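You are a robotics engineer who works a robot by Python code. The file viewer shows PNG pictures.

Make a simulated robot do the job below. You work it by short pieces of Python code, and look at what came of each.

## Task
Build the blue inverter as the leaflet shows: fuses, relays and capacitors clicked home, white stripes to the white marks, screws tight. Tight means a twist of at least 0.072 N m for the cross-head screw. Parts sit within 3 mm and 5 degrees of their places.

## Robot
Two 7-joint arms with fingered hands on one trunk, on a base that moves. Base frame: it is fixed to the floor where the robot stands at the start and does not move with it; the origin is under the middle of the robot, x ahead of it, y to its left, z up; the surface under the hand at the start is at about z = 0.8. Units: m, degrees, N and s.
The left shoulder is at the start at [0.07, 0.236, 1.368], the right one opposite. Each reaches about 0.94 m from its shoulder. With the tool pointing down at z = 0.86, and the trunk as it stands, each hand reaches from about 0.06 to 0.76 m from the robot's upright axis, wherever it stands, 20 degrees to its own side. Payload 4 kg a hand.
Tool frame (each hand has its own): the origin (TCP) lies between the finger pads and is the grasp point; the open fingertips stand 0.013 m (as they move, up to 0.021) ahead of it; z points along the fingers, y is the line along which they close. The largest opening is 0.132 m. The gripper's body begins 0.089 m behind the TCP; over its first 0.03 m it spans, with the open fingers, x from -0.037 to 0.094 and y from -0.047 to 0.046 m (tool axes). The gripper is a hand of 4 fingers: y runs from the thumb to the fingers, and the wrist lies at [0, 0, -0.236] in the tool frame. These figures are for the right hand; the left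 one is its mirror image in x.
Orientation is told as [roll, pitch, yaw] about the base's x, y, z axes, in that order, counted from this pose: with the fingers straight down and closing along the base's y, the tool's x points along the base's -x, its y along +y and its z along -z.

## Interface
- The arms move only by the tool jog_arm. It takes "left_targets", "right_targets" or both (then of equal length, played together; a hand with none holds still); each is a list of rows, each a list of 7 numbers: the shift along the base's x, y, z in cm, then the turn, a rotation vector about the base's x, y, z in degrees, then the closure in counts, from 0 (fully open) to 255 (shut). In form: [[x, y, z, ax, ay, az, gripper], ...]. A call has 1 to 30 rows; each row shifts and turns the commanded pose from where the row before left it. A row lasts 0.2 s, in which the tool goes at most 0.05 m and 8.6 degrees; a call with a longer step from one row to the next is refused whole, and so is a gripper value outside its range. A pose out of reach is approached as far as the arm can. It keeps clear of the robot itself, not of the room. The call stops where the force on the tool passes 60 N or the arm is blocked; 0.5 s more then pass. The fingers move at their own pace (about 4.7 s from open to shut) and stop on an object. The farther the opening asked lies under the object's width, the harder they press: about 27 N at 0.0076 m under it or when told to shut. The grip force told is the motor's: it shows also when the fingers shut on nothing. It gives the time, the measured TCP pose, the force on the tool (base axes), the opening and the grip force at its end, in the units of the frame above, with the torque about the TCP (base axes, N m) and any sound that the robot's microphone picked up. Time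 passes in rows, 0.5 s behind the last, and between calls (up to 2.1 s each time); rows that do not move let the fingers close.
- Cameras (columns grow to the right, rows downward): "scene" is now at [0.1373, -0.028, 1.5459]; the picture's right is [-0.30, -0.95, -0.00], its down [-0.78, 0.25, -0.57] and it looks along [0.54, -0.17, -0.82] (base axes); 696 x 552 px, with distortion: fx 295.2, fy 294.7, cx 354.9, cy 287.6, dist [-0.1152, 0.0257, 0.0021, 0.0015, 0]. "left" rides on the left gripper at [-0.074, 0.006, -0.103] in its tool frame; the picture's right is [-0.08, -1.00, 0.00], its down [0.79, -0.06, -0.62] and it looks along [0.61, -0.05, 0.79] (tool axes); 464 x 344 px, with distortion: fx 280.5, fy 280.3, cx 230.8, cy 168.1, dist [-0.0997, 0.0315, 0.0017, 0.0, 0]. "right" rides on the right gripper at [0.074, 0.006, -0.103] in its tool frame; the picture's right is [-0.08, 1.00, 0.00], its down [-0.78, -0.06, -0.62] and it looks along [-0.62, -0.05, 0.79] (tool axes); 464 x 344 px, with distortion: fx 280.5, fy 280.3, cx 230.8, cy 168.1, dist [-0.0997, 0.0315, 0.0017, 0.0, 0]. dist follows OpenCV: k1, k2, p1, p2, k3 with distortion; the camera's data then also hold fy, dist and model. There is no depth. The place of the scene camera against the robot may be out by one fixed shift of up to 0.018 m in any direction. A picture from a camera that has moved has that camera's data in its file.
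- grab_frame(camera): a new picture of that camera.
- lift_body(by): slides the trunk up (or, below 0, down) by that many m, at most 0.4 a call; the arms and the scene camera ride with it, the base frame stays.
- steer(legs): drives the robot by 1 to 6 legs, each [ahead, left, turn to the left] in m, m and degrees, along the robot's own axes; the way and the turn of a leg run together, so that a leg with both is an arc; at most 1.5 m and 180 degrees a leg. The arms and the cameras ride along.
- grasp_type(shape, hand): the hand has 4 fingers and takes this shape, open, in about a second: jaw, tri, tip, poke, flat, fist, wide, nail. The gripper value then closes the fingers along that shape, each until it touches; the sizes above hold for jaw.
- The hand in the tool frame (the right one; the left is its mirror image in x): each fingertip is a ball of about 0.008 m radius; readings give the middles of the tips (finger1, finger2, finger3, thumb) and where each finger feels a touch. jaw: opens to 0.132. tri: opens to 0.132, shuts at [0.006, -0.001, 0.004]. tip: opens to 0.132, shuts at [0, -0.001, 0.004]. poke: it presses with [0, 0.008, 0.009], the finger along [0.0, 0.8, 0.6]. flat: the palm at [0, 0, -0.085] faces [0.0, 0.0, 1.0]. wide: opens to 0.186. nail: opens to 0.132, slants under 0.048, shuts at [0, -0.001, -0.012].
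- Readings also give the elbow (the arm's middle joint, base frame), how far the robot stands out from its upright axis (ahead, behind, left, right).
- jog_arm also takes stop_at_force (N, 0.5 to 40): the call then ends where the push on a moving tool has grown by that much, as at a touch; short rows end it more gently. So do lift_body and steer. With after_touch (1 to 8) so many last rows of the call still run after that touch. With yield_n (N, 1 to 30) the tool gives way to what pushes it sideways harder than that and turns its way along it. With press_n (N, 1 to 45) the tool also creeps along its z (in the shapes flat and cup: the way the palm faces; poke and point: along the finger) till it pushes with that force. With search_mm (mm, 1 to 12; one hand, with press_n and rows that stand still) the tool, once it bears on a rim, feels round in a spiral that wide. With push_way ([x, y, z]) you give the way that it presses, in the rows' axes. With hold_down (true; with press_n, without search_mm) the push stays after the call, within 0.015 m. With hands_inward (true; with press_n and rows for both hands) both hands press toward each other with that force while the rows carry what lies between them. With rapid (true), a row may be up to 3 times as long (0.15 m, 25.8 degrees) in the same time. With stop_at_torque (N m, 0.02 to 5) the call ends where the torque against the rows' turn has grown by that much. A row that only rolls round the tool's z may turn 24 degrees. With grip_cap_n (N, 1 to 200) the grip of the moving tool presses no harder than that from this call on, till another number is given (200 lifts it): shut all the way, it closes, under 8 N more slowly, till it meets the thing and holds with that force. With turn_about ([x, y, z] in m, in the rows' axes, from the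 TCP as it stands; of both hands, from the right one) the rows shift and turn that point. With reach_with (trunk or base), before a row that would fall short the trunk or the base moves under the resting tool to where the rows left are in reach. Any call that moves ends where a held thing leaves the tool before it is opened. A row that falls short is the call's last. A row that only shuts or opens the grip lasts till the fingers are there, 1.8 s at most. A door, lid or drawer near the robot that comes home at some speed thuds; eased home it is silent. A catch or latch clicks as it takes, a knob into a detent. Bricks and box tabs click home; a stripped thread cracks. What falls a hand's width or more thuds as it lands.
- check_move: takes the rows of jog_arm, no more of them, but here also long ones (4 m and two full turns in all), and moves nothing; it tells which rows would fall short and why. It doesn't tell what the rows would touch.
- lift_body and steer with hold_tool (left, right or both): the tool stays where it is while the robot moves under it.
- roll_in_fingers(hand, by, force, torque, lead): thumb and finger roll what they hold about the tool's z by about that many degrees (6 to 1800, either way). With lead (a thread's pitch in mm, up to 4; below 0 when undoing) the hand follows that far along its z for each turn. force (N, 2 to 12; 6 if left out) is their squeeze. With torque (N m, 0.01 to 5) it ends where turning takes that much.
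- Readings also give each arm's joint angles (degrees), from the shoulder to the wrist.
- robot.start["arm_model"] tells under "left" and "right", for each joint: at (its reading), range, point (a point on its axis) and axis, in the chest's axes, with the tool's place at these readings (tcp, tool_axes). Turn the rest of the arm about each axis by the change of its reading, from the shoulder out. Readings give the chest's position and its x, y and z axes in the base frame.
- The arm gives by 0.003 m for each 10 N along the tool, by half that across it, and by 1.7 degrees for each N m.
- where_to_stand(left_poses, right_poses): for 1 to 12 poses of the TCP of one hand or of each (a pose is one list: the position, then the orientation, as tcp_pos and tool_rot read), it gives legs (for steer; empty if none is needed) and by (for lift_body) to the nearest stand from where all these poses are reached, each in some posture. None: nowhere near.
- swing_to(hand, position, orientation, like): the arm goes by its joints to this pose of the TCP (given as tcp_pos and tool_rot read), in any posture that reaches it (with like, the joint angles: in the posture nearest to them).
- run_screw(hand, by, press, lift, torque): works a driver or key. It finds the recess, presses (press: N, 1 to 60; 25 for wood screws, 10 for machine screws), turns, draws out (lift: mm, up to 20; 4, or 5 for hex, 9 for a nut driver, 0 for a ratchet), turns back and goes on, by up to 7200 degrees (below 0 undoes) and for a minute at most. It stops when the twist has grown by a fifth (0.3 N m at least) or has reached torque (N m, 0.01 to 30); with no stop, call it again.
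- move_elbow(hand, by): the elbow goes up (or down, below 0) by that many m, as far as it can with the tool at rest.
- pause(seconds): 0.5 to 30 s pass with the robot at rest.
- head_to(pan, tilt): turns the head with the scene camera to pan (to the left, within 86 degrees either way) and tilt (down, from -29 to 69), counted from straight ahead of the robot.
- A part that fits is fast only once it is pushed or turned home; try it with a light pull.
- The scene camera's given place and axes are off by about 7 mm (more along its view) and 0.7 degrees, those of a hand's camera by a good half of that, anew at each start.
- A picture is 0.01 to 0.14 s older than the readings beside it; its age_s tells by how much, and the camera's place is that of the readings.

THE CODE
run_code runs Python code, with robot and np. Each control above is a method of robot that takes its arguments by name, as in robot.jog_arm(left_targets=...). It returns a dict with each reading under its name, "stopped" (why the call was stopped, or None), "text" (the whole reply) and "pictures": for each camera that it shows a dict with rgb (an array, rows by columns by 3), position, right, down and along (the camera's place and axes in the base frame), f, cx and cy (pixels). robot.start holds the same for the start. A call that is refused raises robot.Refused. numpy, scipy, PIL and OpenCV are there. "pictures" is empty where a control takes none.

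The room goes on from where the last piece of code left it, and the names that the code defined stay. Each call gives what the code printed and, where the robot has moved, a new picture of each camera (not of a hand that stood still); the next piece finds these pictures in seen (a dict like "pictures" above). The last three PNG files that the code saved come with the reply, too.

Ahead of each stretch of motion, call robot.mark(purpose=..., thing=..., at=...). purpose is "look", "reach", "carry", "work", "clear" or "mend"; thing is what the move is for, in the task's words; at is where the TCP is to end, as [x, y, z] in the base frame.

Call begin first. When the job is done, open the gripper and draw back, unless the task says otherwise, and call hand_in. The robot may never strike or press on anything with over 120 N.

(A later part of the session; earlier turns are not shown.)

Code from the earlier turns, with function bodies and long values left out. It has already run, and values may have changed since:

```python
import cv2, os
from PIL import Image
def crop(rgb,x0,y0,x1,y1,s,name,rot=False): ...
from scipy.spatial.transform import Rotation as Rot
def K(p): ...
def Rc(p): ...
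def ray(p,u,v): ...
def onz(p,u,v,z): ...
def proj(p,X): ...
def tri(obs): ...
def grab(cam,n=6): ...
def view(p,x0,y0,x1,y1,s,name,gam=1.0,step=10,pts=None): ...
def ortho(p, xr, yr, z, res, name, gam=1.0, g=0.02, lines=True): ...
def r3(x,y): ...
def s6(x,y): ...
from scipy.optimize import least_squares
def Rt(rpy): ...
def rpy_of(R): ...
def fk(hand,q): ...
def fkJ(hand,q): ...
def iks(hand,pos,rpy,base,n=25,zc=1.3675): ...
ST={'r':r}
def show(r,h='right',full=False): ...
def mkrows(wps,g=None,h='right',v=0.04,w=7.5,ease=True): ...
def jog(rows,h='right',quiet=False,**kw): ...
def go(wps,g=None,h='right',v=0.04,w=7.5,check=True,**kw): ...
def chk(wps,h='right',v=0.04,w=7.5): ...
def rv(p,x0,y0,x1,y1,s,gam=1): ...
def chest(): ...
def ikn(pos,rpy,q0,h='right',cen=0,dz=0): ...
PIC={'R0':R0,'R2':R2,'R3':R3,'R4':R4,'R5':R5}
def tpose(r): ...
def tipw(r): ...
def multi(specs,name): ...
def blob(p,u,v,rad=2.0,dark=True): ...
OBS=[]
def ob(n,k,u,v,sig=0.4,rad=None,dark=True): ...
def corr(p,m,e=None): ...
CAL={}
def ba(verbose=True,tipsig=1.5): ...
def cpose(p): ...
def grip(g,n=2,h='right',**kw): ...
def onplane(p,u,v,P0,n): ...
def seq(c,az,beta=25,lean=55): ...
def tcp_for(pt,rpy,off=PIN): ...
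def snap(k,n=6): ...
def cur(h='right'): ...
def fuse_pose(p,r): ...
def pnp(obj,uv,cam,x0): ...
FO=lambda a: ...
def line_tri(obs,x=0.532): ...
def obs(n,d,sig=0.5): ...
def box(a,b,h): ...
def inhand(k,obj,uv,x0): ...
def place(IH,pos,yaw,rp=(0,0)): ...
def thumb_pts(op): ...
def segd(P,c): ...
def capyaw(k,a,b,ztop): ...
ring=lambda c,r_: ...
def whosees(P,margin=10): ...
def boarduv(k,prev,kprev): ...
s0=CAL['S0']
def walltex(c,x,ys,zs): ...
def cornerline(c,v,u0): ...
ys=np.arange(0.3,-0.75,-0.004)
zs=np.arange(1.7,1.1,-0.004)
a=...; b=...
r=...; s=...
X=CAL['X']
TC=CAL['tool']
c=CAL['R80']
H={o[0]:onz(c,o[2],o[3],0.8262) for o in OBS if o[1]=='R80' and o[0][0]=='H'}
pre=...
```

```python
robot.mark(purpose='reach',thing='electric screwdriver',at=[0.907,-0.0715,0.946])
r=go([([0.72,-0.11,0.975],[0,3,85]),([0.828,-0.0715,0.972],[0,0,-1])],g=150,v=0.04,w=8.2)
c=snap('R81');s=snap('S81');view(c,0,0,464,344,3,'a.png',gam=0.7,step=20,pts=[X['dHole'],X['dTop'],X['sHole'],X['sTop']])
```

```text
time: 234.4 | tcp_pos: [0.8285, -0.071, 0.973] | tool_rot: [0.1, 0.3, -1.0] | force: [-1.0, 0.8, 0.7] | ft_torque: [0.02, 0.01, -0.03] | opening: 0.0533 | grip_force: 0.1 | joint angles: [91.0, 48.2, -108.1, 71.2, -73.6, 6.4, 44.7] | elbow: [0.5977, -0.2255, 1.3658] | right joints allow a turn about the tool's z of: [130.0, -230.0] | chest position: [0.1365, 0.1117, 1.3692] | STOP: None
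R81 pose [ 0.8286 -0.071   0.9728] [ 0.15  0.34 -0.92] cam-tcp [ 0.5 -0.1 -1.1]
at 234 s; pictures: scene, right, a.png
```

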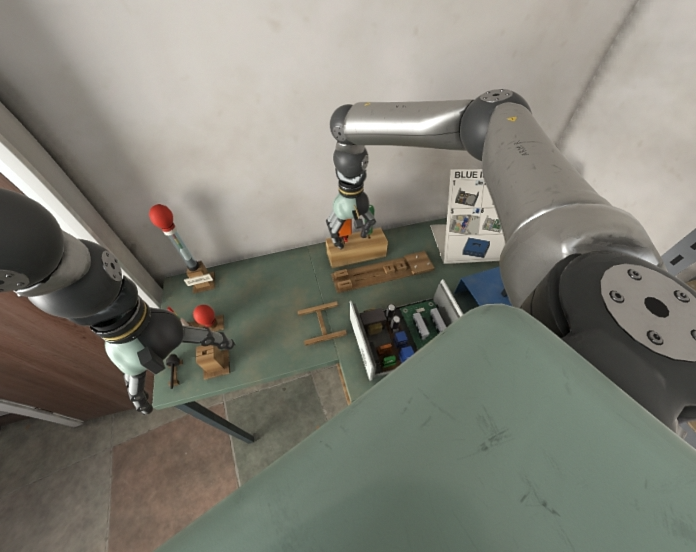

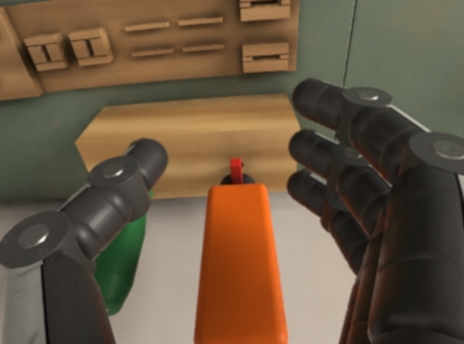

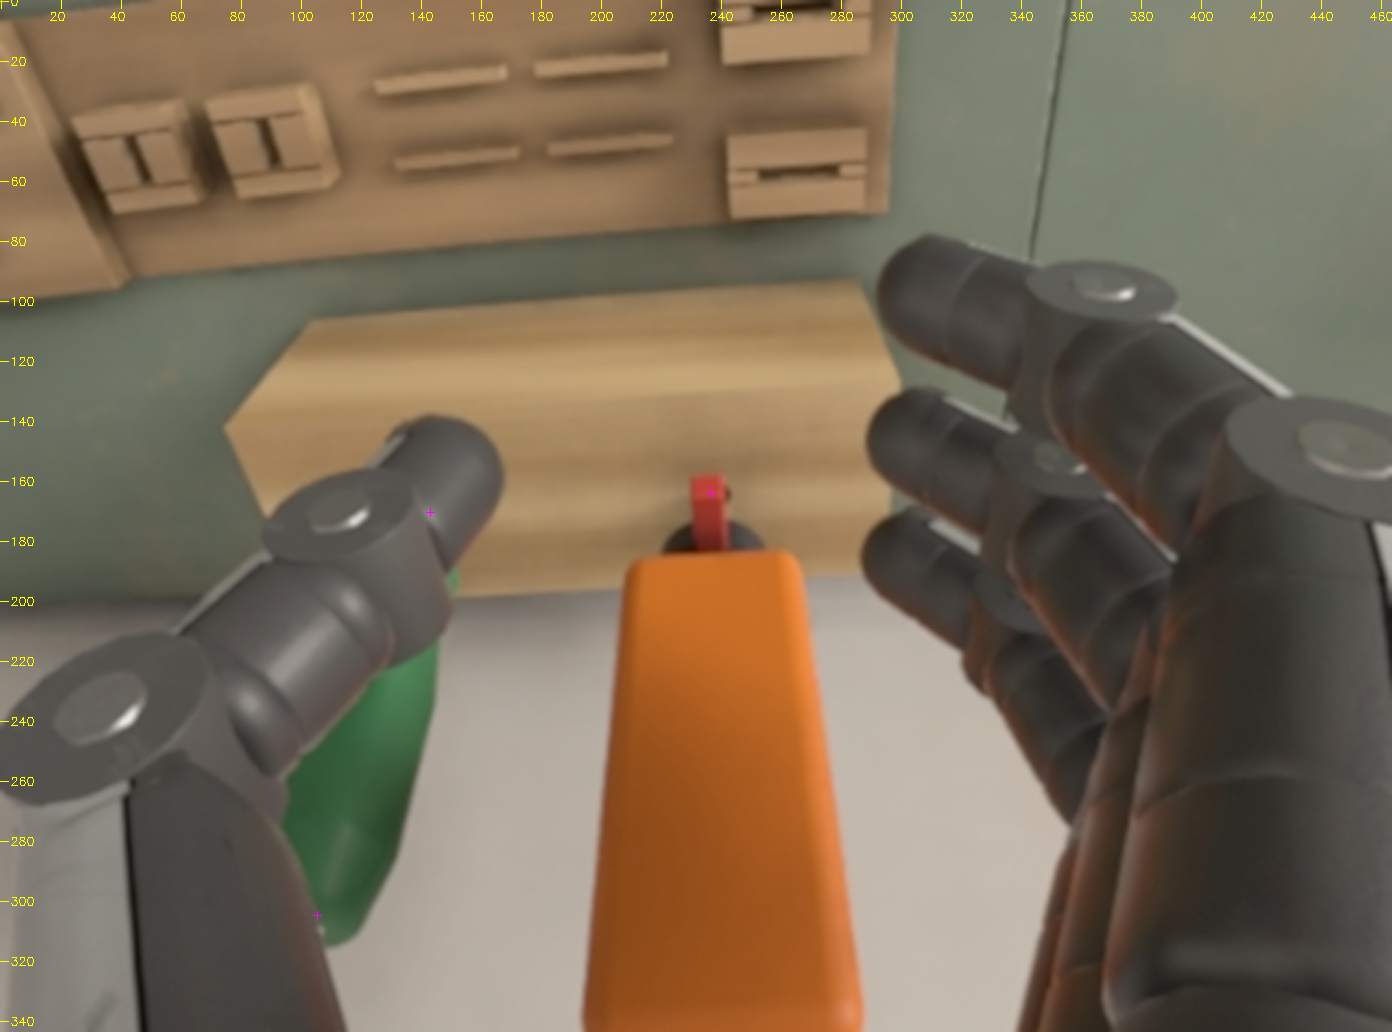

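```python
def orange_contour(k,roi=None,step=6,up=4):
    im=PIC[k]['rgb'].astype(np.float32);f=(im[...,0]-im[...,2])
    hsv=cv2.cvtColor(PIC[k]['rgb'],cv2.COLOR_RGB2HSV)
    m=((hsv[...,0]<18)&(hsv[...,0]>5)&(hsv[...,1]>175)&(hsv[...,2]>40)).astype(np.uint8)
    if roi is not None: mm=np.zeros_like(m);mm[roi[1]:roi[3],roi[0]:roi[2]]=1;m*=mm
    m=cv2.morphologyEx(m,cv2.MORPH_OPEN,np.ones((3,3)))
    a=cv2.resize(cv2.GaussianBlur(m.astype(np.float32),(0,0),0.8),None,fx=up,fy=up,interpolation=cv2.INTER_CUBIC)>0.5
    cs,_=cv2.findContours(a.astype(np.uint8),cv2.RETR_EXTERNAL,cv2.CHAIN_APPROX_NONE);cc=max(cs,key=len)[:,0,:].astype(float)
    cc=(cc+0.5)/up-0.5;tg=np.roll(cc,-8,0)-np.roll(cc,8,0);tg/=np.linalg.norm(tg,axis=1)[:,None]+1e-9;nr=np.c_[tg[:,1],-tg[:,0]];out=[]
    from scipy.ndimage import map_coordinates
    ts=np.arange(-3,3.01,0.25);h,w=m.shape
    for p_,n_ in zip(cc[::step],nr[::step]):
        if min(p_)<4 or p_[0]>w-5 or p_[1]>h-5: continue
        q=p_+ts[:,None]*n_;v=np.stack([map_coordinates(im[...,i],[q[:,1],q[:,0]],order=1) for i in range(3)],1)
        g=np.linalg.norm(np.diff(v,axis=0),axis=1)**3;out.append(p_+n_*((ts[:-1]+0.125)@g/g.sum()))
    return np.array(out)
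def rays(c,uv): return np.array([ray(c,u,v) for u,v in uv])
def boxdist(o,D,cen,Rm,half,rho):
    o=Rm.T@(o-cen);D=D@Rm;lo=np.zeros(len(D));hi=np.full(len(D),1.3);hh=np.array(half)-rho
    def sd(t):
        q=np.abs(o+t[:,None]*D)-hh;return np.linalg.norm(np.maximum(q,0),axis=1)+np.minimum(q.max(1),0)
    for i in range(45):
        a=lo+(hi-lo)*0.382;b=lo+(hi-lo)*0.618;m=sd(a)<sd(b);hi=np.where(m,b,hi);lo=np.where(m,lo,a)
    t=(lo+hi)/2;return (sd(t)-rho)/t*285
CT={'R81':orange_contour('R81',(180,175,300,344),12),'R2':orange_contour('R2',(180,198,240,290)),'S0':orange_contour('S0',(275,170,310,213)),'S79':orange_contour('S79',(328,193,357,238))}
DR={k:rays(CAL[k],v) for k,v in CT.items()}
def fD(x):
    Rm=Rot.from_euler('xyz',x[3:6],degrees=True).as_matrix();res=[boxdist(np.array(CAL[k]['position']),DR[k],x[:3],Rm,x[6:9],x[9]) for k in DR]
    ax=x[:3]+Rm[:,2]*(X['dHole'][2]-x[2]);res.append((ax-X['dHole'])[:2]*3000);return np.concatenate(res)
sD=least_squares(fD,[0.907,-0.071,0.972,0,0,0,0.02,0.019,0.052,0.003],x_scale=[.001]*3+[1]*3+[.001]*4,loss='soft_l1',diff_step=None,method='trf',jac='3-point')
print(sD.x,sD.fun.std())
print('bar',[onplane(CAL['R81'],u,v,[0.877,0,0],[1,0,0]) for u,v in [(230,158.5),(241,158),(230.3,169),(241.5,168.5)]])
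```

```text
[ 0.9053 -0.0714  0.9729  0.4105 -1.3552 -1.3878  0.02    0.0208  0.0552
  0.0079] 0.3647613407118625
bar [array([ 0.877 , -0.0741,  0.9051]), array([ 0.877 , -0.0661,  0.9056]), array([ 0.877 , -0.0739,  0.9177]), array([ 0.877 , -0.0662,  0.9181])]
at 234 s; pictures: none, as the robot has not moved
```

```python
for n,(u,v,x) in {'th j1':(113,170,0.0105),'th j2':(33,235,0.012)}.items(): print(n,onplane(TC,u,v,[x,0,0],[1,0,0]))
print('green edge',[onplane(CAL['R81'],u,v,[0.913,0,0],[1,0,0]) for u,v in [(145,230),(139,258),(132,285),(120,308)]])
XD=sD.x.copy();RmD=Rot.from_euler('xyz',XD[3:6],degrees=True).as_matrix();rpD=list(XD[3:6])
tD=XD[:3]+RmD[:,2]*(0.948-XD[2])+RmD[:,1]*0.001;print(tD)
r=go([(tD+[0,0,0.008],rpD)],v=0.02)
c=snap('R82');view(c,0,0,464,344,3,'a.png',gam=0.7,step=20,pts=[X['dHole'],X['sHole'],X['sTop']])
```

```text
th j1 [ 0.0105 -0.0413 -0.0175]
th j2 [ 0.012  -0.055  -0.0484]
green edge [array([ 0.913 , -0.1405,  0.9364]), array([ 0.913 , -0.139 ,  0.9608]), array([ 0.913 , -0.1386,  0.9806]), array([ 0.913 , -0.1421,  0.9951])]
[ 0.9059 -0.0702  0.948 ]
time: 236.4 | tcp_pos: [0.9052, -0.0686, 0.9553] | tool_rot: [0.5, -1.4, -1.4] | force: [0.7, -0.4, 0.4] | ft_torque: [0.02, 0.0, -0.01] | opening: 0.0533 | grip_force: 0.0 | joint angles: [87.0, 32.8, -112.7, 38.5, -70.5, 16.9, 30.9] | elbow: [0.6227, -0.1347, 1.3414] | right joints allow a turn about the tool's z of: [160.0, -220.0] | chest position: [0.1367, 0.1119, 1.3692] | STOP: None
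R82 pose [ 0.9053 -0.0688  0.9551] [ 0.55 -1.35 -1.4 ] cam-tcp [ 0.9 -1.7 -1. ]
at 236 s; pictures: scene, right, a.png
```

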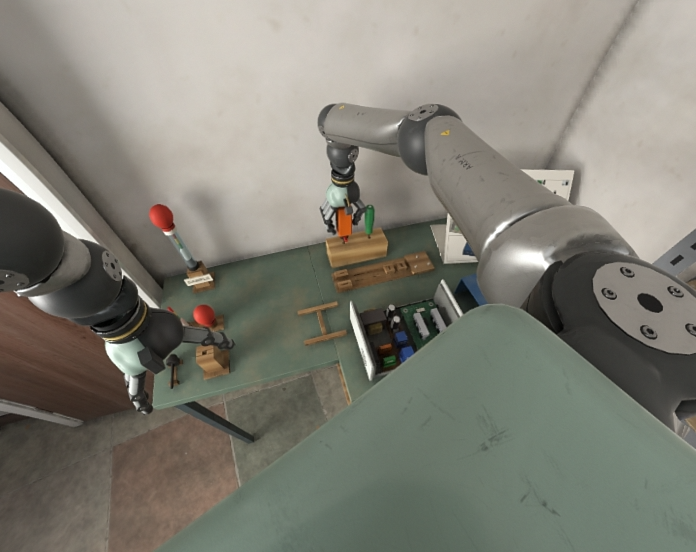

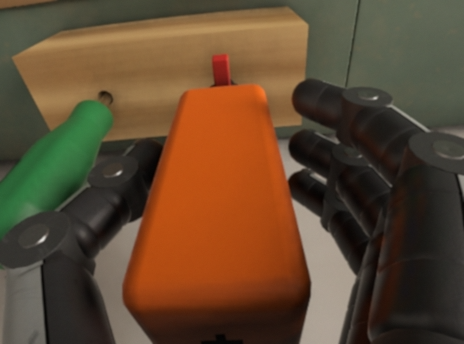

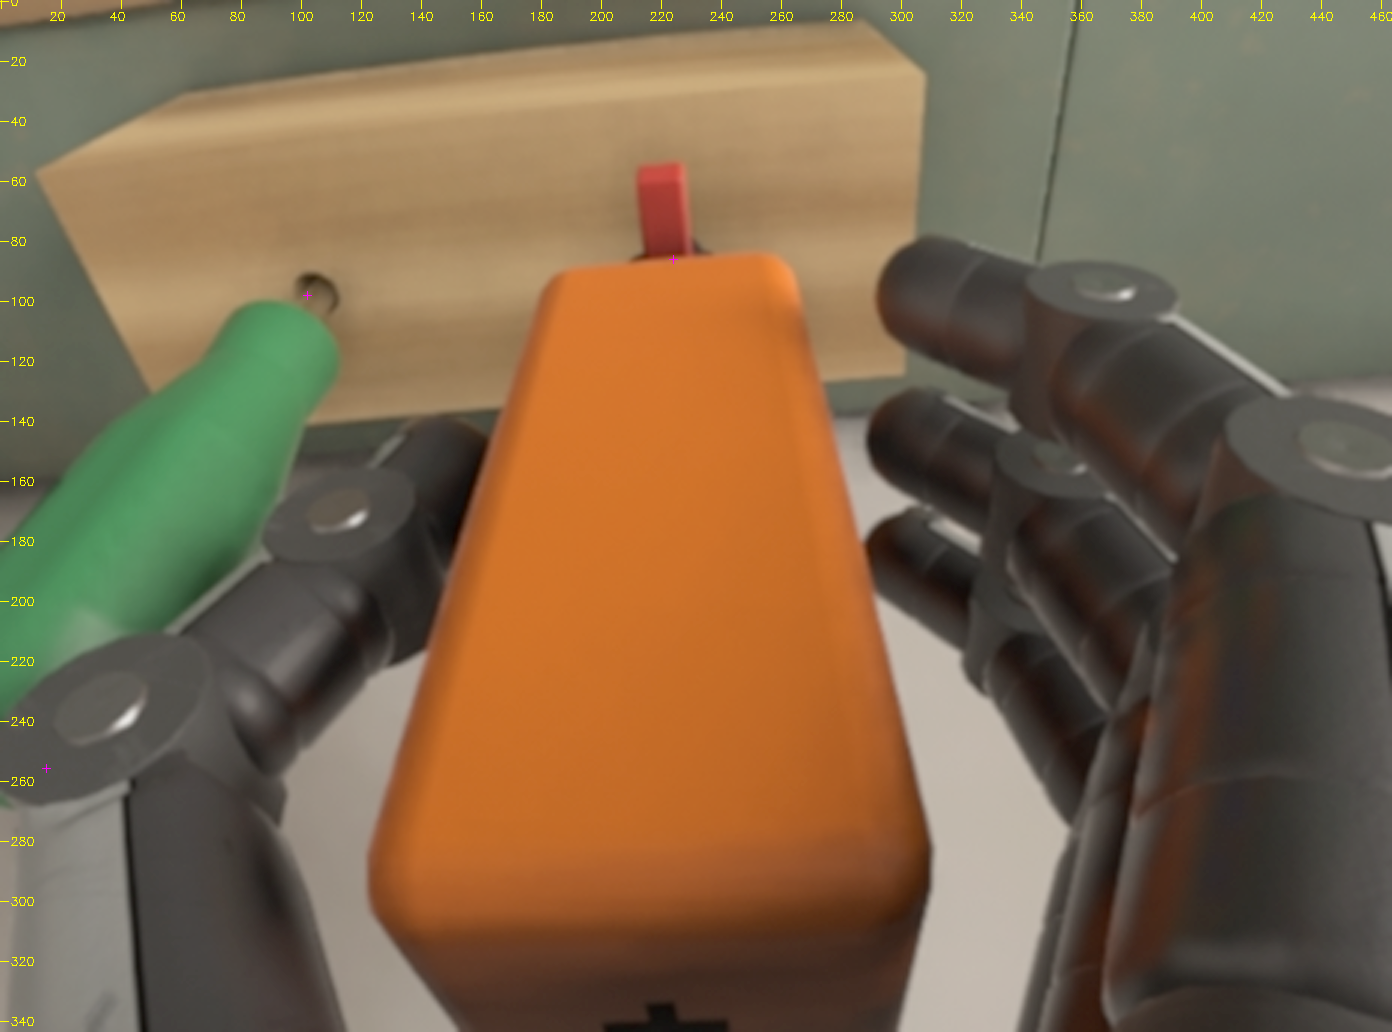

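```python
ct=orange_contour('R82',(115,78,320,300),14);ct=ct[(ct[:,1]<285)&~((ct[:,0]>205)&(ct[:,0]<240)&(ct[:,1]<100))]
ct=ct[~((ct[:,1]>120)&(ct[:,0]>175)&(ct[:,0]<268))]
CT['R82']=np.vstack([ct,[(130,312),(150,339),(306.5,312),(300,338)]]);DR['R82']=rays(CAL['R82'],CT['R82'])
def fD2(x):
    Rm=Rot.from_euler('xyz',x[3:6],degrees=True).as_matrix();top=x[:3]+Rm[:,2]*x[8]
    return np.r_[fD(x),(proj(CAL['R82'],[top])[0]-[222,343.5]),(proj(CAL['R2'],[top])[0]-[211,274])]
sD=least_squares(fD2,XD,x_scale=[.001]*3+[1]*3+[.001]*4,loss='soft_l1',jac='3-point');XD=sD.x.copy();print(XD,sD.fun.std(),sD.fun[-6:])
RmD=Rot.from_euler('xyz',XD[3:6],degrees=True).as_matrix();p,R=cpose(PIC['R82'])
print('centre in tool',R.T@(XD[:3]-p),'top',R.T@(XD[:3]+RmD[:,2]*XD[8]-p),'grip pt',R.T@(XD[:3]-RmD[:,2]*0.029-p))
im=PIC['R82']['rgb'].copy();im=cv2.resize(im,None,fx=2,fy=2)
for u,v in CT['R82']: cv2.circle(im,(int(u*2+1),int(v*2+1)),1,(0,255,255),-1)
Image.fromarray(im).save('a.png')
```

```text
[ 0.906  -0.0706  0.9729  0.0997 -0.6293 -0.1991  0.0211  0.0212  0.0543
  0.0081] 0.7902111597870716 [-2.1199  1.2221 -1.0532 -1.6728  1.135   0.2652]
centre in tool [-0.0012 -0.0016 -0.0178] top [-0.0019 -0.0012 -0.0721] grip pt [-0.0008 -0.0018  0.0112]
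at 236 s; pictures: a.png
```

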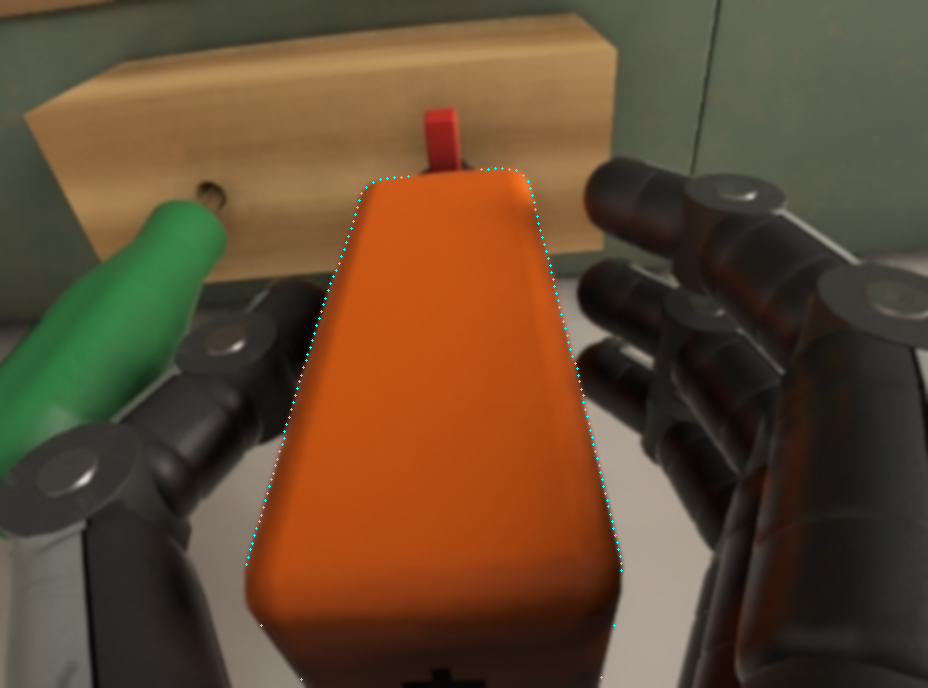

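```python
def fD3(x):
    Rm=Rot.from_euler('xyz',x[3:6],degrees=True).as_matrix();top=x[:3]+Rm[:,2]*x[8]
    res=[boxdist(np.array(CAL['R82']['position']),DR['R82'],x[:3],Rm,x[6:9],x[9]),boxdist(np.array(CAL['R81']['position'])+x[10:13],DR['R81'],x[:3],Rm,x[6:9],x[9]),0.1*boxdist(np.array(CAL['R2']['position']),DR['R2'],x[:3],Rm,x[6:9],x[9])]
    ax=x[:3]+Rm[:,2]*(X['dHole'][2]-x[2])
    return np.r_[np.concatenate(res),x[10:13]*1000,(ax-X['dHole'])[:2]*700,(proj(CAL['R82'],[top])[0]-[222,343.5])*0.5,(proj(CAL['R2'],[top])[0]-[211,274])*0.5]
x0=np.r_[XD,0,0,0];x0[9]=0.004
sD=least_squares(fD3,x0,x_scale=[.001]*3+[1]*3+[.001]*7,loss='soft_l1',f_scale=0.5,jac='3-point');XD=sD.x[:10].copy();print(sD.x,sD.fun.std(),sD.fun[-9:])
RmD=Rot.from_euler('xyz',XD[3:6],degrees=True).as_matrix();p,R=cpose(PIC['R82'])
print('centre in tool',R.T@(XD[:3]-p),'top',R.T@(XD[:3]+RmD[:,2]*XD[8]-p),'grip pt',R.T@(XD[:3]-RmD[:,2]*0.029-p))
print(tri([(CAL['R81'],230,158.5),(CAL['R82'],212,55)]),tri([(CAL['R81'],241,158),(CAL['R82'],227.5,53.7)]))
print(tri([(CAL['R81'],74.5,142),(CAL['R82'],11.5,57)]),tri([(CAL['R81'],300,128),(CAL['R82'],308.3,24.5)]),onz(CAL['R82'],104.5,97.5,0.871))
```

```text
[ 0.9071 -0.0702  0.9739  0.3669 -0.4374 -0.5828  0.0224  0.0207  0.0531
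  0.0064 -0.0001  0.0009  0.0001] 0.2663700066552935 [-0.1062  0.9227  0.1118  0.004   0.898   0.105  -0.3432  0.5179  0.3346]
centre in tool [-0.0022 -0.0012 -0.0188] top [-0.0031 -0.001  -0.0719] grip pt [-0.0018 -0.0013  0.0102]
(array([ 0.8757, -0.0735,  0.907 ]), [0.4, 0.4]) (array([ 0.8757, -0.0657,  0.9074]), [0.4, 0.4])
(array([ 0.8705, -0.2072,  0.8704]), [0.7, 0.7]) (array([ 0.8719, -0.018 ,  0.8783]), [0.2, 0.2]) [ 0.9061 -0.1546  0.871 ]
at 236 s; pictures: none, as the robot has not moved
```

```python
r=jog([[0.05,-0.01,-0.28,-0.07,0.3,0.25,150]]*3,stop_at_force=4)
if not r['stopped']:
    c=snap('R83')
    r=grip(255,3,grip_cap_n=200);print(r['right_fingertips'])
c=snap('R84');view(c,0,0,464,344,3,'a.png',gam=0.7,step=20);PD=cur()
```

```text
time: 237.5 | tcp_pos: [0.9081, -0.0703, 0.9464] | tool_rot: [0.4, -0.5, -0.9] | force: [0.4, -0.2, 0.4] | ft_torque: [-0.02, -0.02, -0.01] | opening: 0.0533 | grip_force: 0.0 | joint angles: [86.4, 29.5, -116.7, 33.2, -69.8, 21.6, 29.4] | elbow: [0.6237, -0.1123, 1.333] | right joints allow a turn about the tool's z of: [160.0, -220.0] | chest position: [0.1363, 0.1113, 1.368] | STOP: None
R83 pose [ 0.9082 -0.0705  0.9464] [ 0.34 -0.48 -0.87] cam-tcp [ 0.7 -1.2 -0.3]
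time: 240.4 | tcp_pos: [0.9064, -0.0713, 0.9468] | tool_rot: [0.5, -0.6, -0.9] | force: [1.0, 0.8, -0.2] | mean force: [-0.11, 0.4, 0.08] | ft_torque: [0.08, -0.05, -0.01] | opening: 0.0353 | grip_force: 26.7 | touch: [[0.0194, 0.0208, 0.0044], [0.0001, 0.0207, 0.0051], [-0.0192, 0.0191, 0.0053], [0.0003, -0.0215, 0.0032]] | joint angles: [86.4, 30.3, -116.1, 34.3, -69.7, 20.9, 29.6] | elbow: [0.6211, -0.1201, 1.3326] | right joints allow a turn about the tool's z of: [160.0, -220.0] | chest position: [0.1367, 0.1114, 1.368] | STOP: None
[[0.0228, 0.025, 0.005], [0.0002, 0.0269, 0.0052], [-0.0233, 0.0231, 0.005], [-0.0003, -0.027, 0.0027]]
R84 pose [ 0.9066 -0.0712  0.9467] [ 0.46 -0.56 -0.91] cam-tcp [ 1.6  0.7 -0.4]
at 240 s; pictures: scene, right, a.png
```

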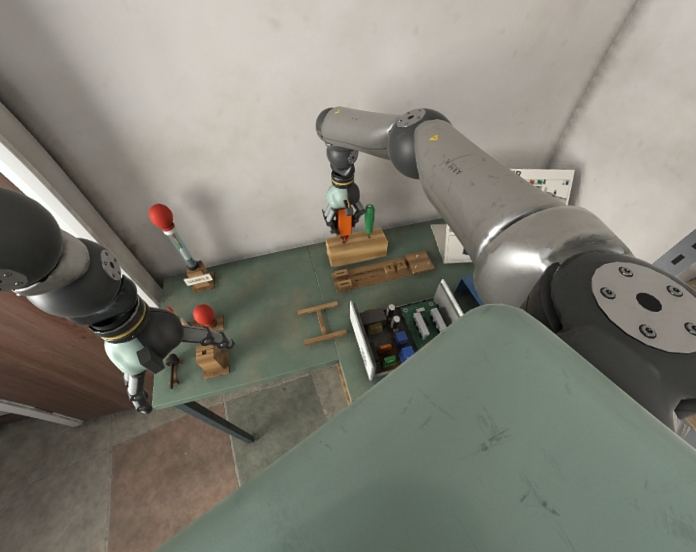

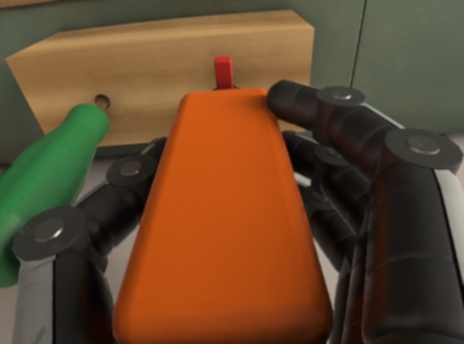

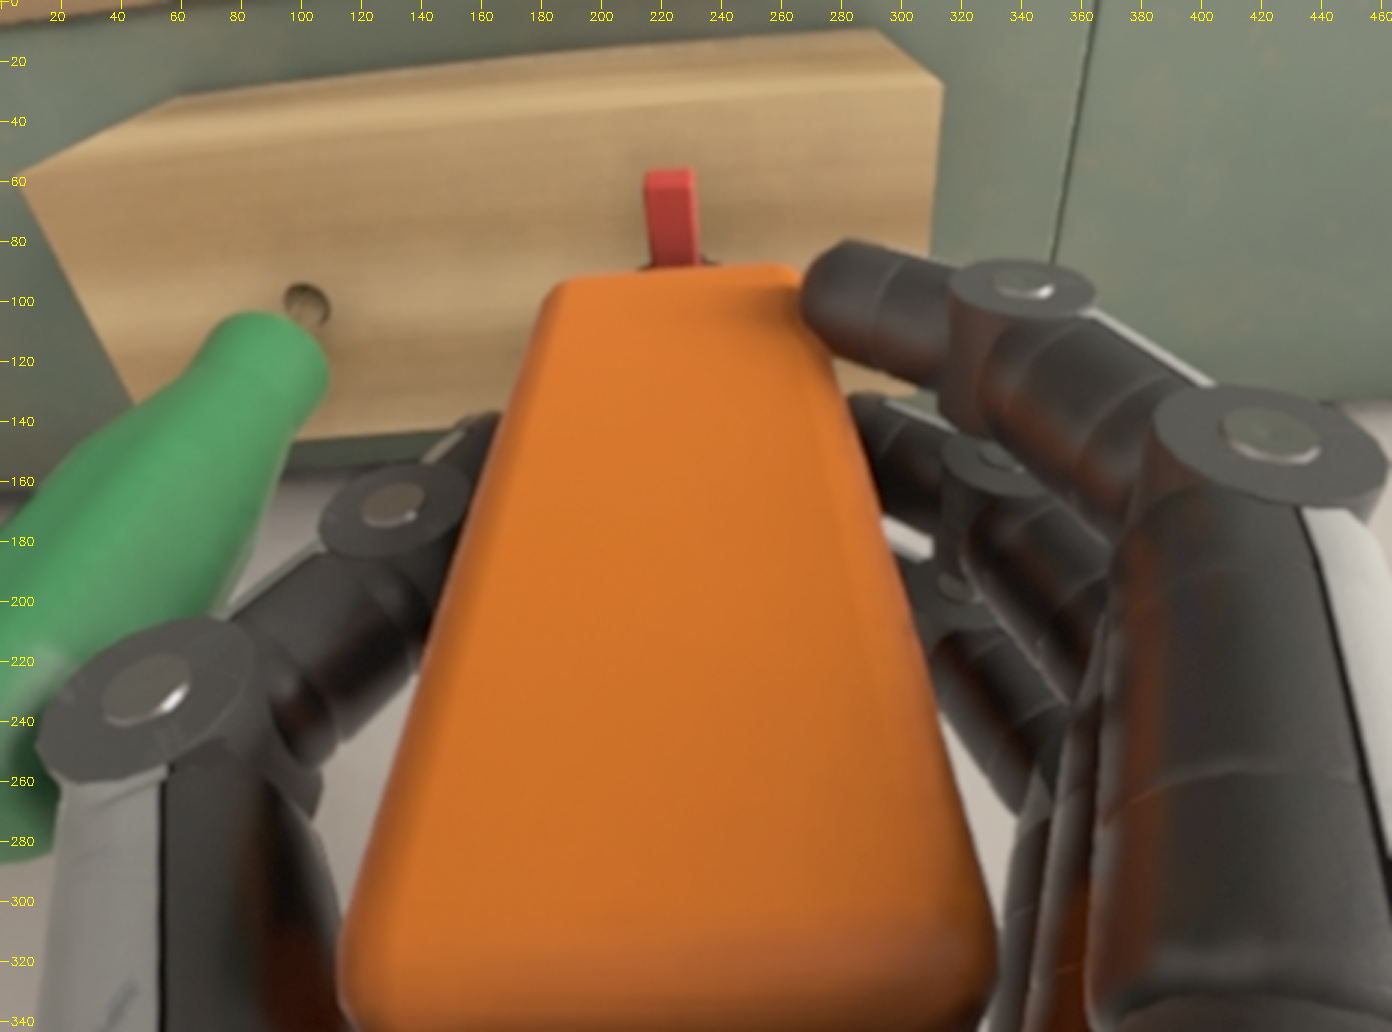

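```python
robot.mark(purpose='carry',thing='electric screwdriver',at=[0.787,-0.2775,0.96])
p,R=cur()
r=go([(p+[0,0,0.04],None),(p+[0,0,0.08],None),([0.85,-0.09,1.028],[0,0,-1])],v=0.02);print(r['right_fingertips'])
c=snap('R85');s=snap('S85');multi([(c,160,0,300,130,6,0.7),(s,315,180,395,280,8,0.8)],'a.png')
```

```text
time: 242.6 | tcp_pos: [0.8501, -0.0893, 1.0278] | tool_rot: [0.0, 0.1, -0.9] | force: [0.7, -0.1, -3.2] | ft_torque: [-0.01, 0.03, -0.01] | opening: 0.035 | grip_force: 27.0 | touch: [[0.0187, 0.0203, 0.005], [0.0003, 0.0206, 0.005], [-0.0193, 0.0187, 0.0049], [0.0001, -0.021, 0.0021]] | joint angles: [102.3, 46.9, -118.9, 69.0, -74.2, 14.8, 43.1] | elbow: [0.5958, -0.2202, 1.4086] | right joints allow a turn about the tool's z of: [130.0, -220.0] | chest position: [0.1369, 0.1122, 1.3678] | STOP: None
[[0.0228, 0.025, 0.005], [0.0002, 0.0269, 0.0052], [-0.0233, 0.0231, 0.005], [-0.0003, -0.027, 0.0027]]
R85 pose [ 0.85   -0.0894  1.0277] [-0.01  0.14 -0.88] cam-tcp [-0.4 -0.6 -0.6]
at 243 s; pictures: scene, right, a.png
```

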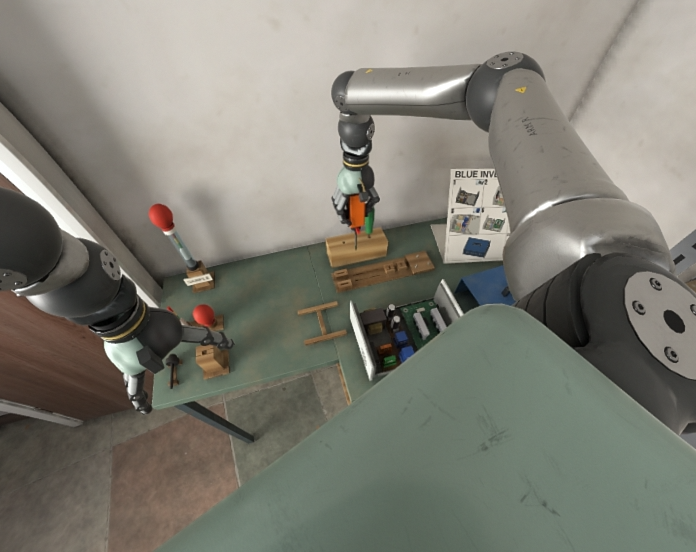

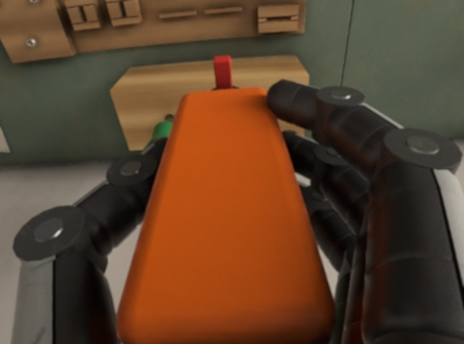

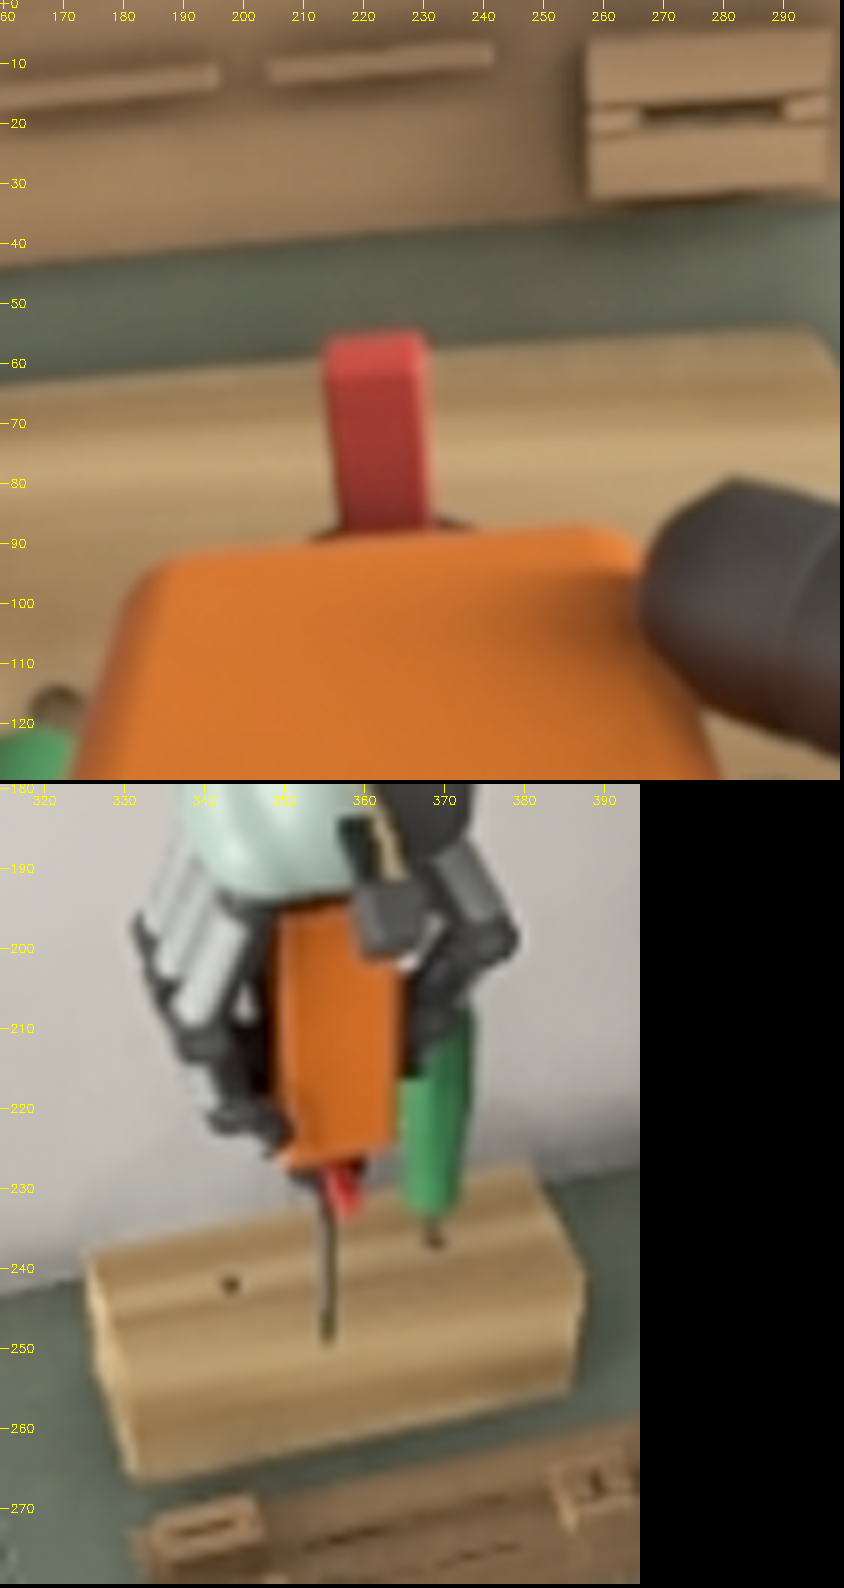

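```python
def drv_fit(k,x0=None,show_=False):
    ct=orange_contour(k,(100,80,345,344),8)
    keep=((ct[:,0]<200)&(ct[:,1]<336))|((ct[:,0]>283)&(ct[:,1]>140)&(ct[:,1]<336))|((ct[:,1]<100)&(((ct[:,0]>188)&(ct[:,0]<209))|((ct[:,0]>242)&(ct[:,0]<262))))
    ct=ct[keep];D=rays(TC,ct)
    x0=np.array([0,0,-0.027,0,0,0.]) if x0 is None else x0
    f=lambda x:boxdist(np.array(TC['position']),D,x[:3],Rot.from_euler('xyz',x[3:6],degrees=True).as_matrix(),XD[6:9],XD[9])
    s_=least_squares(f,x0,x_scale=[.001]*3+[1]*3,loss='cauchy',f_scale=0.5,jac='3-point');sd=np.sqrt(np.diag(np.linalg.pinv(s_.jac.T@s_.jac)))*0.3
    print(k,'driver in tool',s_.x,'mad',np.median(np.abs(s_.fun)).round(2),'sd',sd);return s_.x
x85=drv_fit('R85');x84=drv_fit('R84');x83=drv_fit('R83')
p,R=cpose(PIC['R85'])
def axpt(x,z):
    d=Rot.from_euler('xyz',x[3:6],degrees=True).as_matrix()[:,2];return x[:3]+d*(z-x[2])/d[2]
for z in (0.1,0.11,0.12,0.13,0.14,0.15): 
    q=axpt(x85,z);print(q,proj(s,[p+R@q])[0].round(1),proj(TC,[q])[0].round(1))
print(proj(s,[X['dHole'],X['sHole']]),blob(PIC['S85'],343.4,242,1.5),blob(PIC['S85'],368.7,236.7,1.5))
p4,R4_=cpose(PIC['R84']);print('hole in tool at grasp',R4_.T@(X['dHole']-p4),R4_.T@(onz(CAL['R84'],102,102,0.871)+(X['dHole']-X['sHole'])-p4))
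multi([(s,335,220,375,260,20,0.8),(c,0,0,90,70,7,0.7)],'a.png')
```

```text
R85 driver in tool [ 0.0004  0.0006 -0.0273  0.7908 -0.2598  0.4797] mad 0.28 sd [0.     0.     0.0001 0.0284 0.0362 0.2002]
R84 driver in tool [ 0.0005  0.0005 -0.0272  0.23   -0.5067  0.2227] mad 0.26 sd [0.     0.     0.0001 0.029  0.0382 0.2103]
R83 driver in tool [-0.0001 -0.0012 -0.0266 -0.0697  0.1766 -0.0207] mad 0.15 sd [0.     0.     0.     0.0323 0.0315 0.1637]
[-0.0001 -0.0011  0.1   ] [355.2 240.5] [226.5  77.3]
[-0.0002 -0.0013  0.11  ] [355.2 242.8] [226.5  72.8]
[-0.0002 -0.0014  0.12  ] [355.2 245.2] [226.4  68.6]
[-0.0003 -0.0016  0.13  ] [355.2 247.5] [226.4  64.7]
[-0.0003 -0.0017  0.14  ] [355.3 249.7] [226.3  61.1]
[-0.0004 -0.0018  0.15  ] [355.3 251.9] [226.3  57.8]
[[343.7151 242.1022]
 [369.0881 236.7383]] (343.31, 242.19) (368.81, 236.56)
hole in tool at grasp [-0.0005 -0.0003  0.0761] [-0.0012  0.0001  0.0769]
at 243 s; pictures: a.png
```

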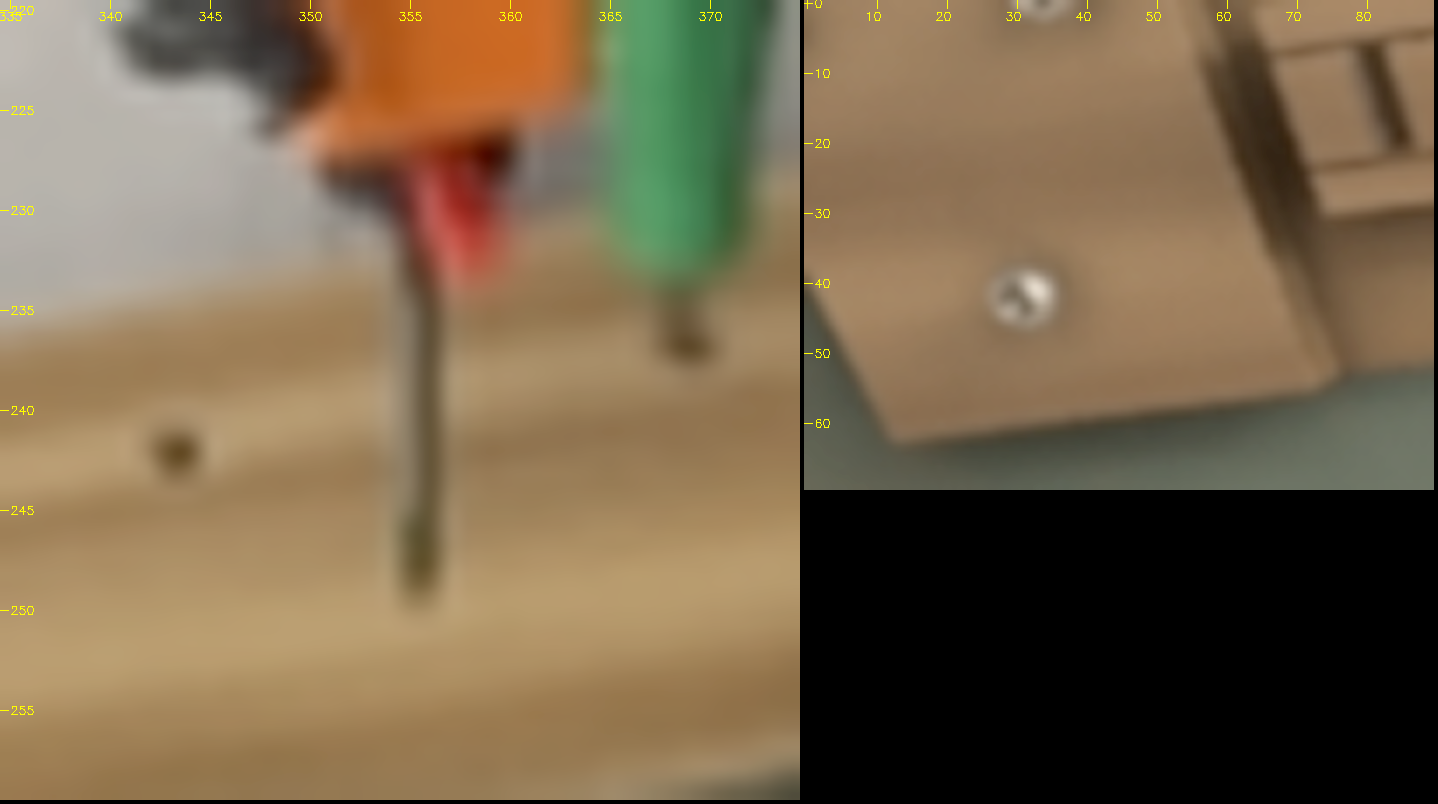

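```python
print(tri([(CAL['S85'],450,169),(CAL['S0'],396.5,146)]),tri([(CAL['S85'],444.5,263),(CAL['S0'],395,237),(CAL['R0'],249.5,207.5)]))
ob('sc3','R85',31,42,0.5)
OBS[:]=[o for o in OBS if not(o[0]=='HNL' and o[1]=='R79')]
ba(False);X=CAL['X'];TC=CAL['tool']
for n in ['sc1','sc2','sc3']: print(n,X[n],CAL['sd'][n])
multi([(CAL['R49'],30,35,170,145,5,0.7),(CAL['R51'],30,35,170,145,5,0.7),(CAL['R64'],0,0,464,344,2,0.7,[X['sc1'],X['sc2'],X['sc3']])],'a.png')
```

```text
(array([ 0.941 , -0.4217,  1.0546]), [0.1, 0.1]) (array([ 0.7777, -0.3807,  0.8081]), [0.9, 2.2, 1.6])
mount R [ 1.4 -0.3  6.8] [-0.34 -0.24 -0.02] sd [0.2 0.3 0.3] [0.06 0.06 0.05]  S [ 2.4  5.3 -5.1] [-0.05 -0.06  0.48]
sc1 [ 0.7867 -0.2775  0.8165] [0.7297 0.5578 1.7187]
sc2 [ 0.7862 -0.324   0.8155] [0.6722 0.797  1.5566]
sc3 [ 0.826  -0.301   0.8176] [0.685  0.6337 1.2844]
at 243 s; pictures: a.png
```

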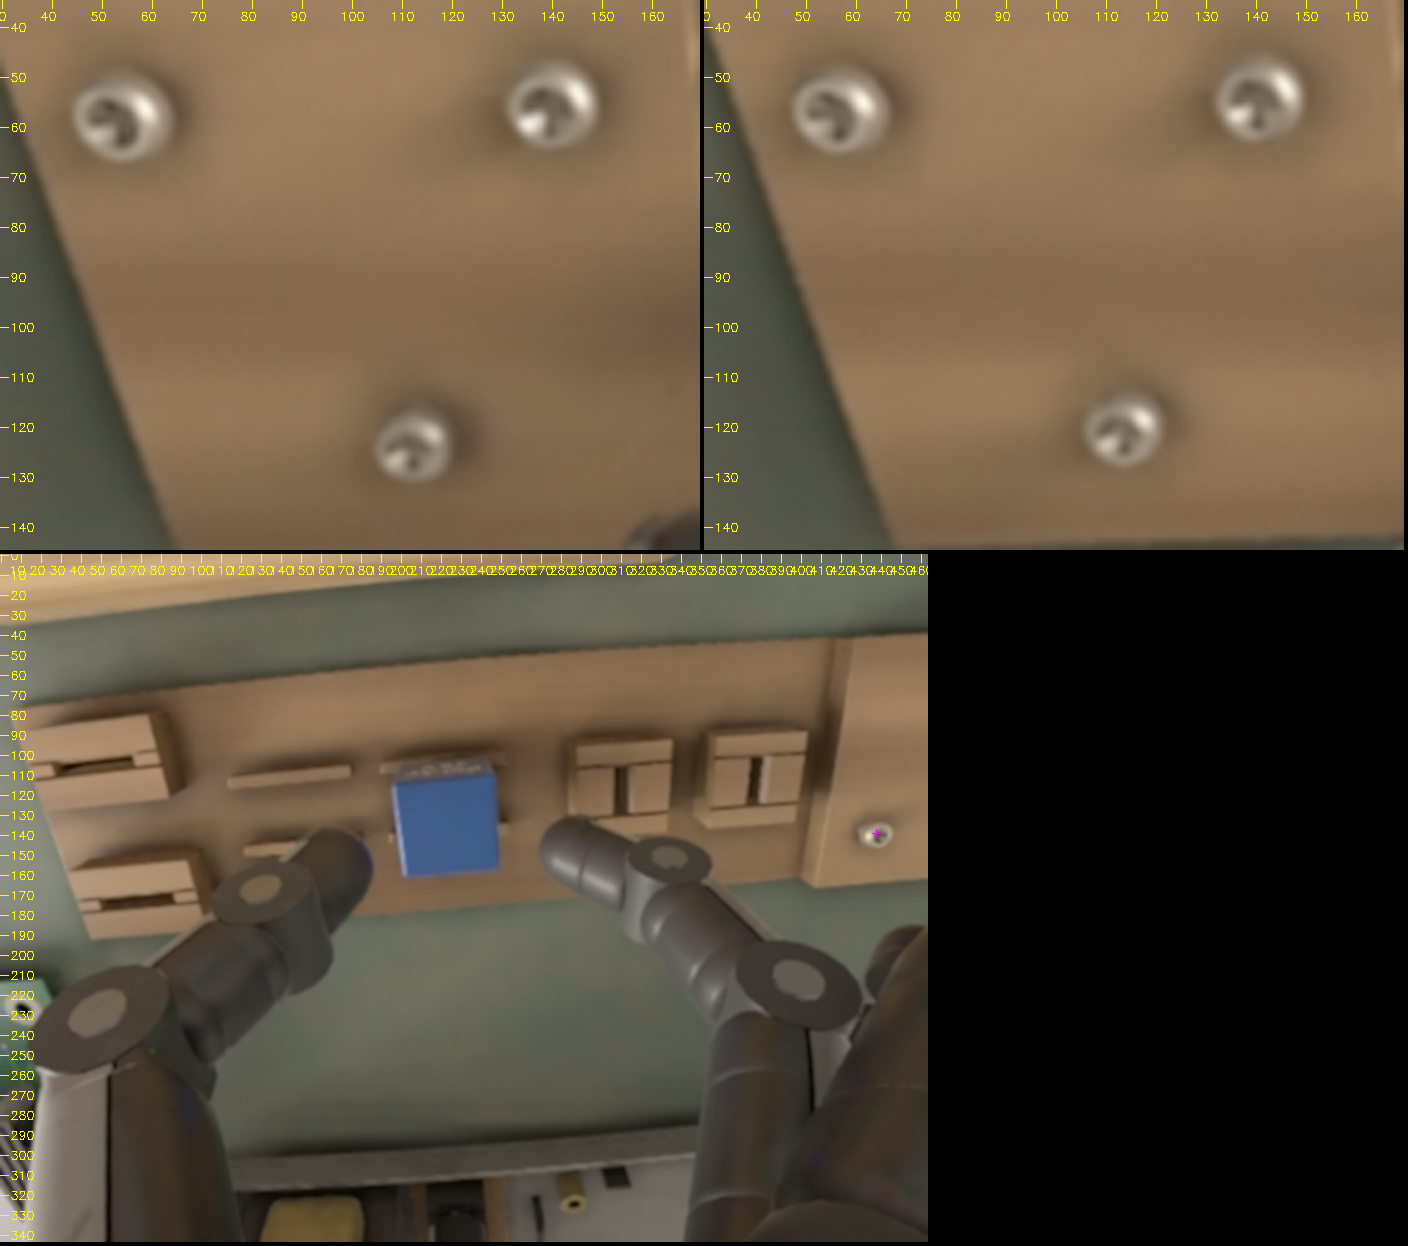

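```python
ob('sc1','R64',437.5,140,0.7);ba(False);X=CAL['X'];TC=CAL['tool'];print(X['sc1'],CAL['sd']['sc1'])
TIP=np.array([-0.0004,-0.002,0.141]);rpS=[0,0,-1]
t=tcp_for([X['sc1'][0],X['sc1'][1],0.818+0.027],rpS,off=TIP)
robot.mark(purpose='reach',thing='screw',at=[float(t[0]),float(t[1]),0.957])
r=go([(t+[0.012,0.04,0.022],rpS),(t,rpS)],v=0.03)
c=snap('R86');s=snap('S86');x86=drv_fit('R86');p,R=cpose(PIC['R86']);u,v=proj(s,[p+R@TIP])[0].astype(int)
multi([(c,140,20,280,110,8,0.7,[X['sc1'],X['sc2'],X['sc3'],p+R@TIP]),(s,u-25,v-40,u+25,v+20,10,0.8,[p+R@TIP,X['sc1']])],'a.png')
```

```text
mount R [ 1.4 -0.3  6.7] [-0.34 -0.24 -0.02] sd [0.2 0.3 0.3] [0.06 0.06 0.05]  S [ 2.4  5.3 -5.1] [-0.05 -0.06  0.49]
[ 0.7864 -0.2773  0.8169] [0.3971 0.4673 0.9114]
time: 245.3 | tcp_pos: [0.7862, -0.2751, 0.9845] | tool_rot: [0.0, 0.1, -0.9] | force: [0.1, -0.2, -2.5] | ft_torque: [-0.02, -0.01, 0.0] | opening: 0.035 | grip_force: 27.0 | touch: [[0.0184, 0.0204, 0.0046], [-0.0002, 0.0206, 0.0045], [-0.0187, 0.0198, 0.0047], [-0.0002, -0.0211, 0.0032]] | joint angles: [105.9, 70.4, -126.0, 76.6, -70.7, 9.8, 27.2] | elbow: [0.5185, -0.338, 1.3865] | right joints allow a turn about the tool's z of: [150.0, -200.0] | chest position: [0.1361, 0.1098, 1.3653] | STOP: None
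R86 pose [ 0.7863 -0.2751  0.9846] [ 0.01  0.13 -0.86] cam-tcp [ 0.4 -0.   0.5]
R86 driver in tool [ 0.0004  0.0006 -0.0274  0.7718  0.0617 -0.2701] mad 0.31 sd [0.     0.     0.0001 0.0306 0.0385 0.2033]
at 245 s; pictures: scene, right, a.png
```

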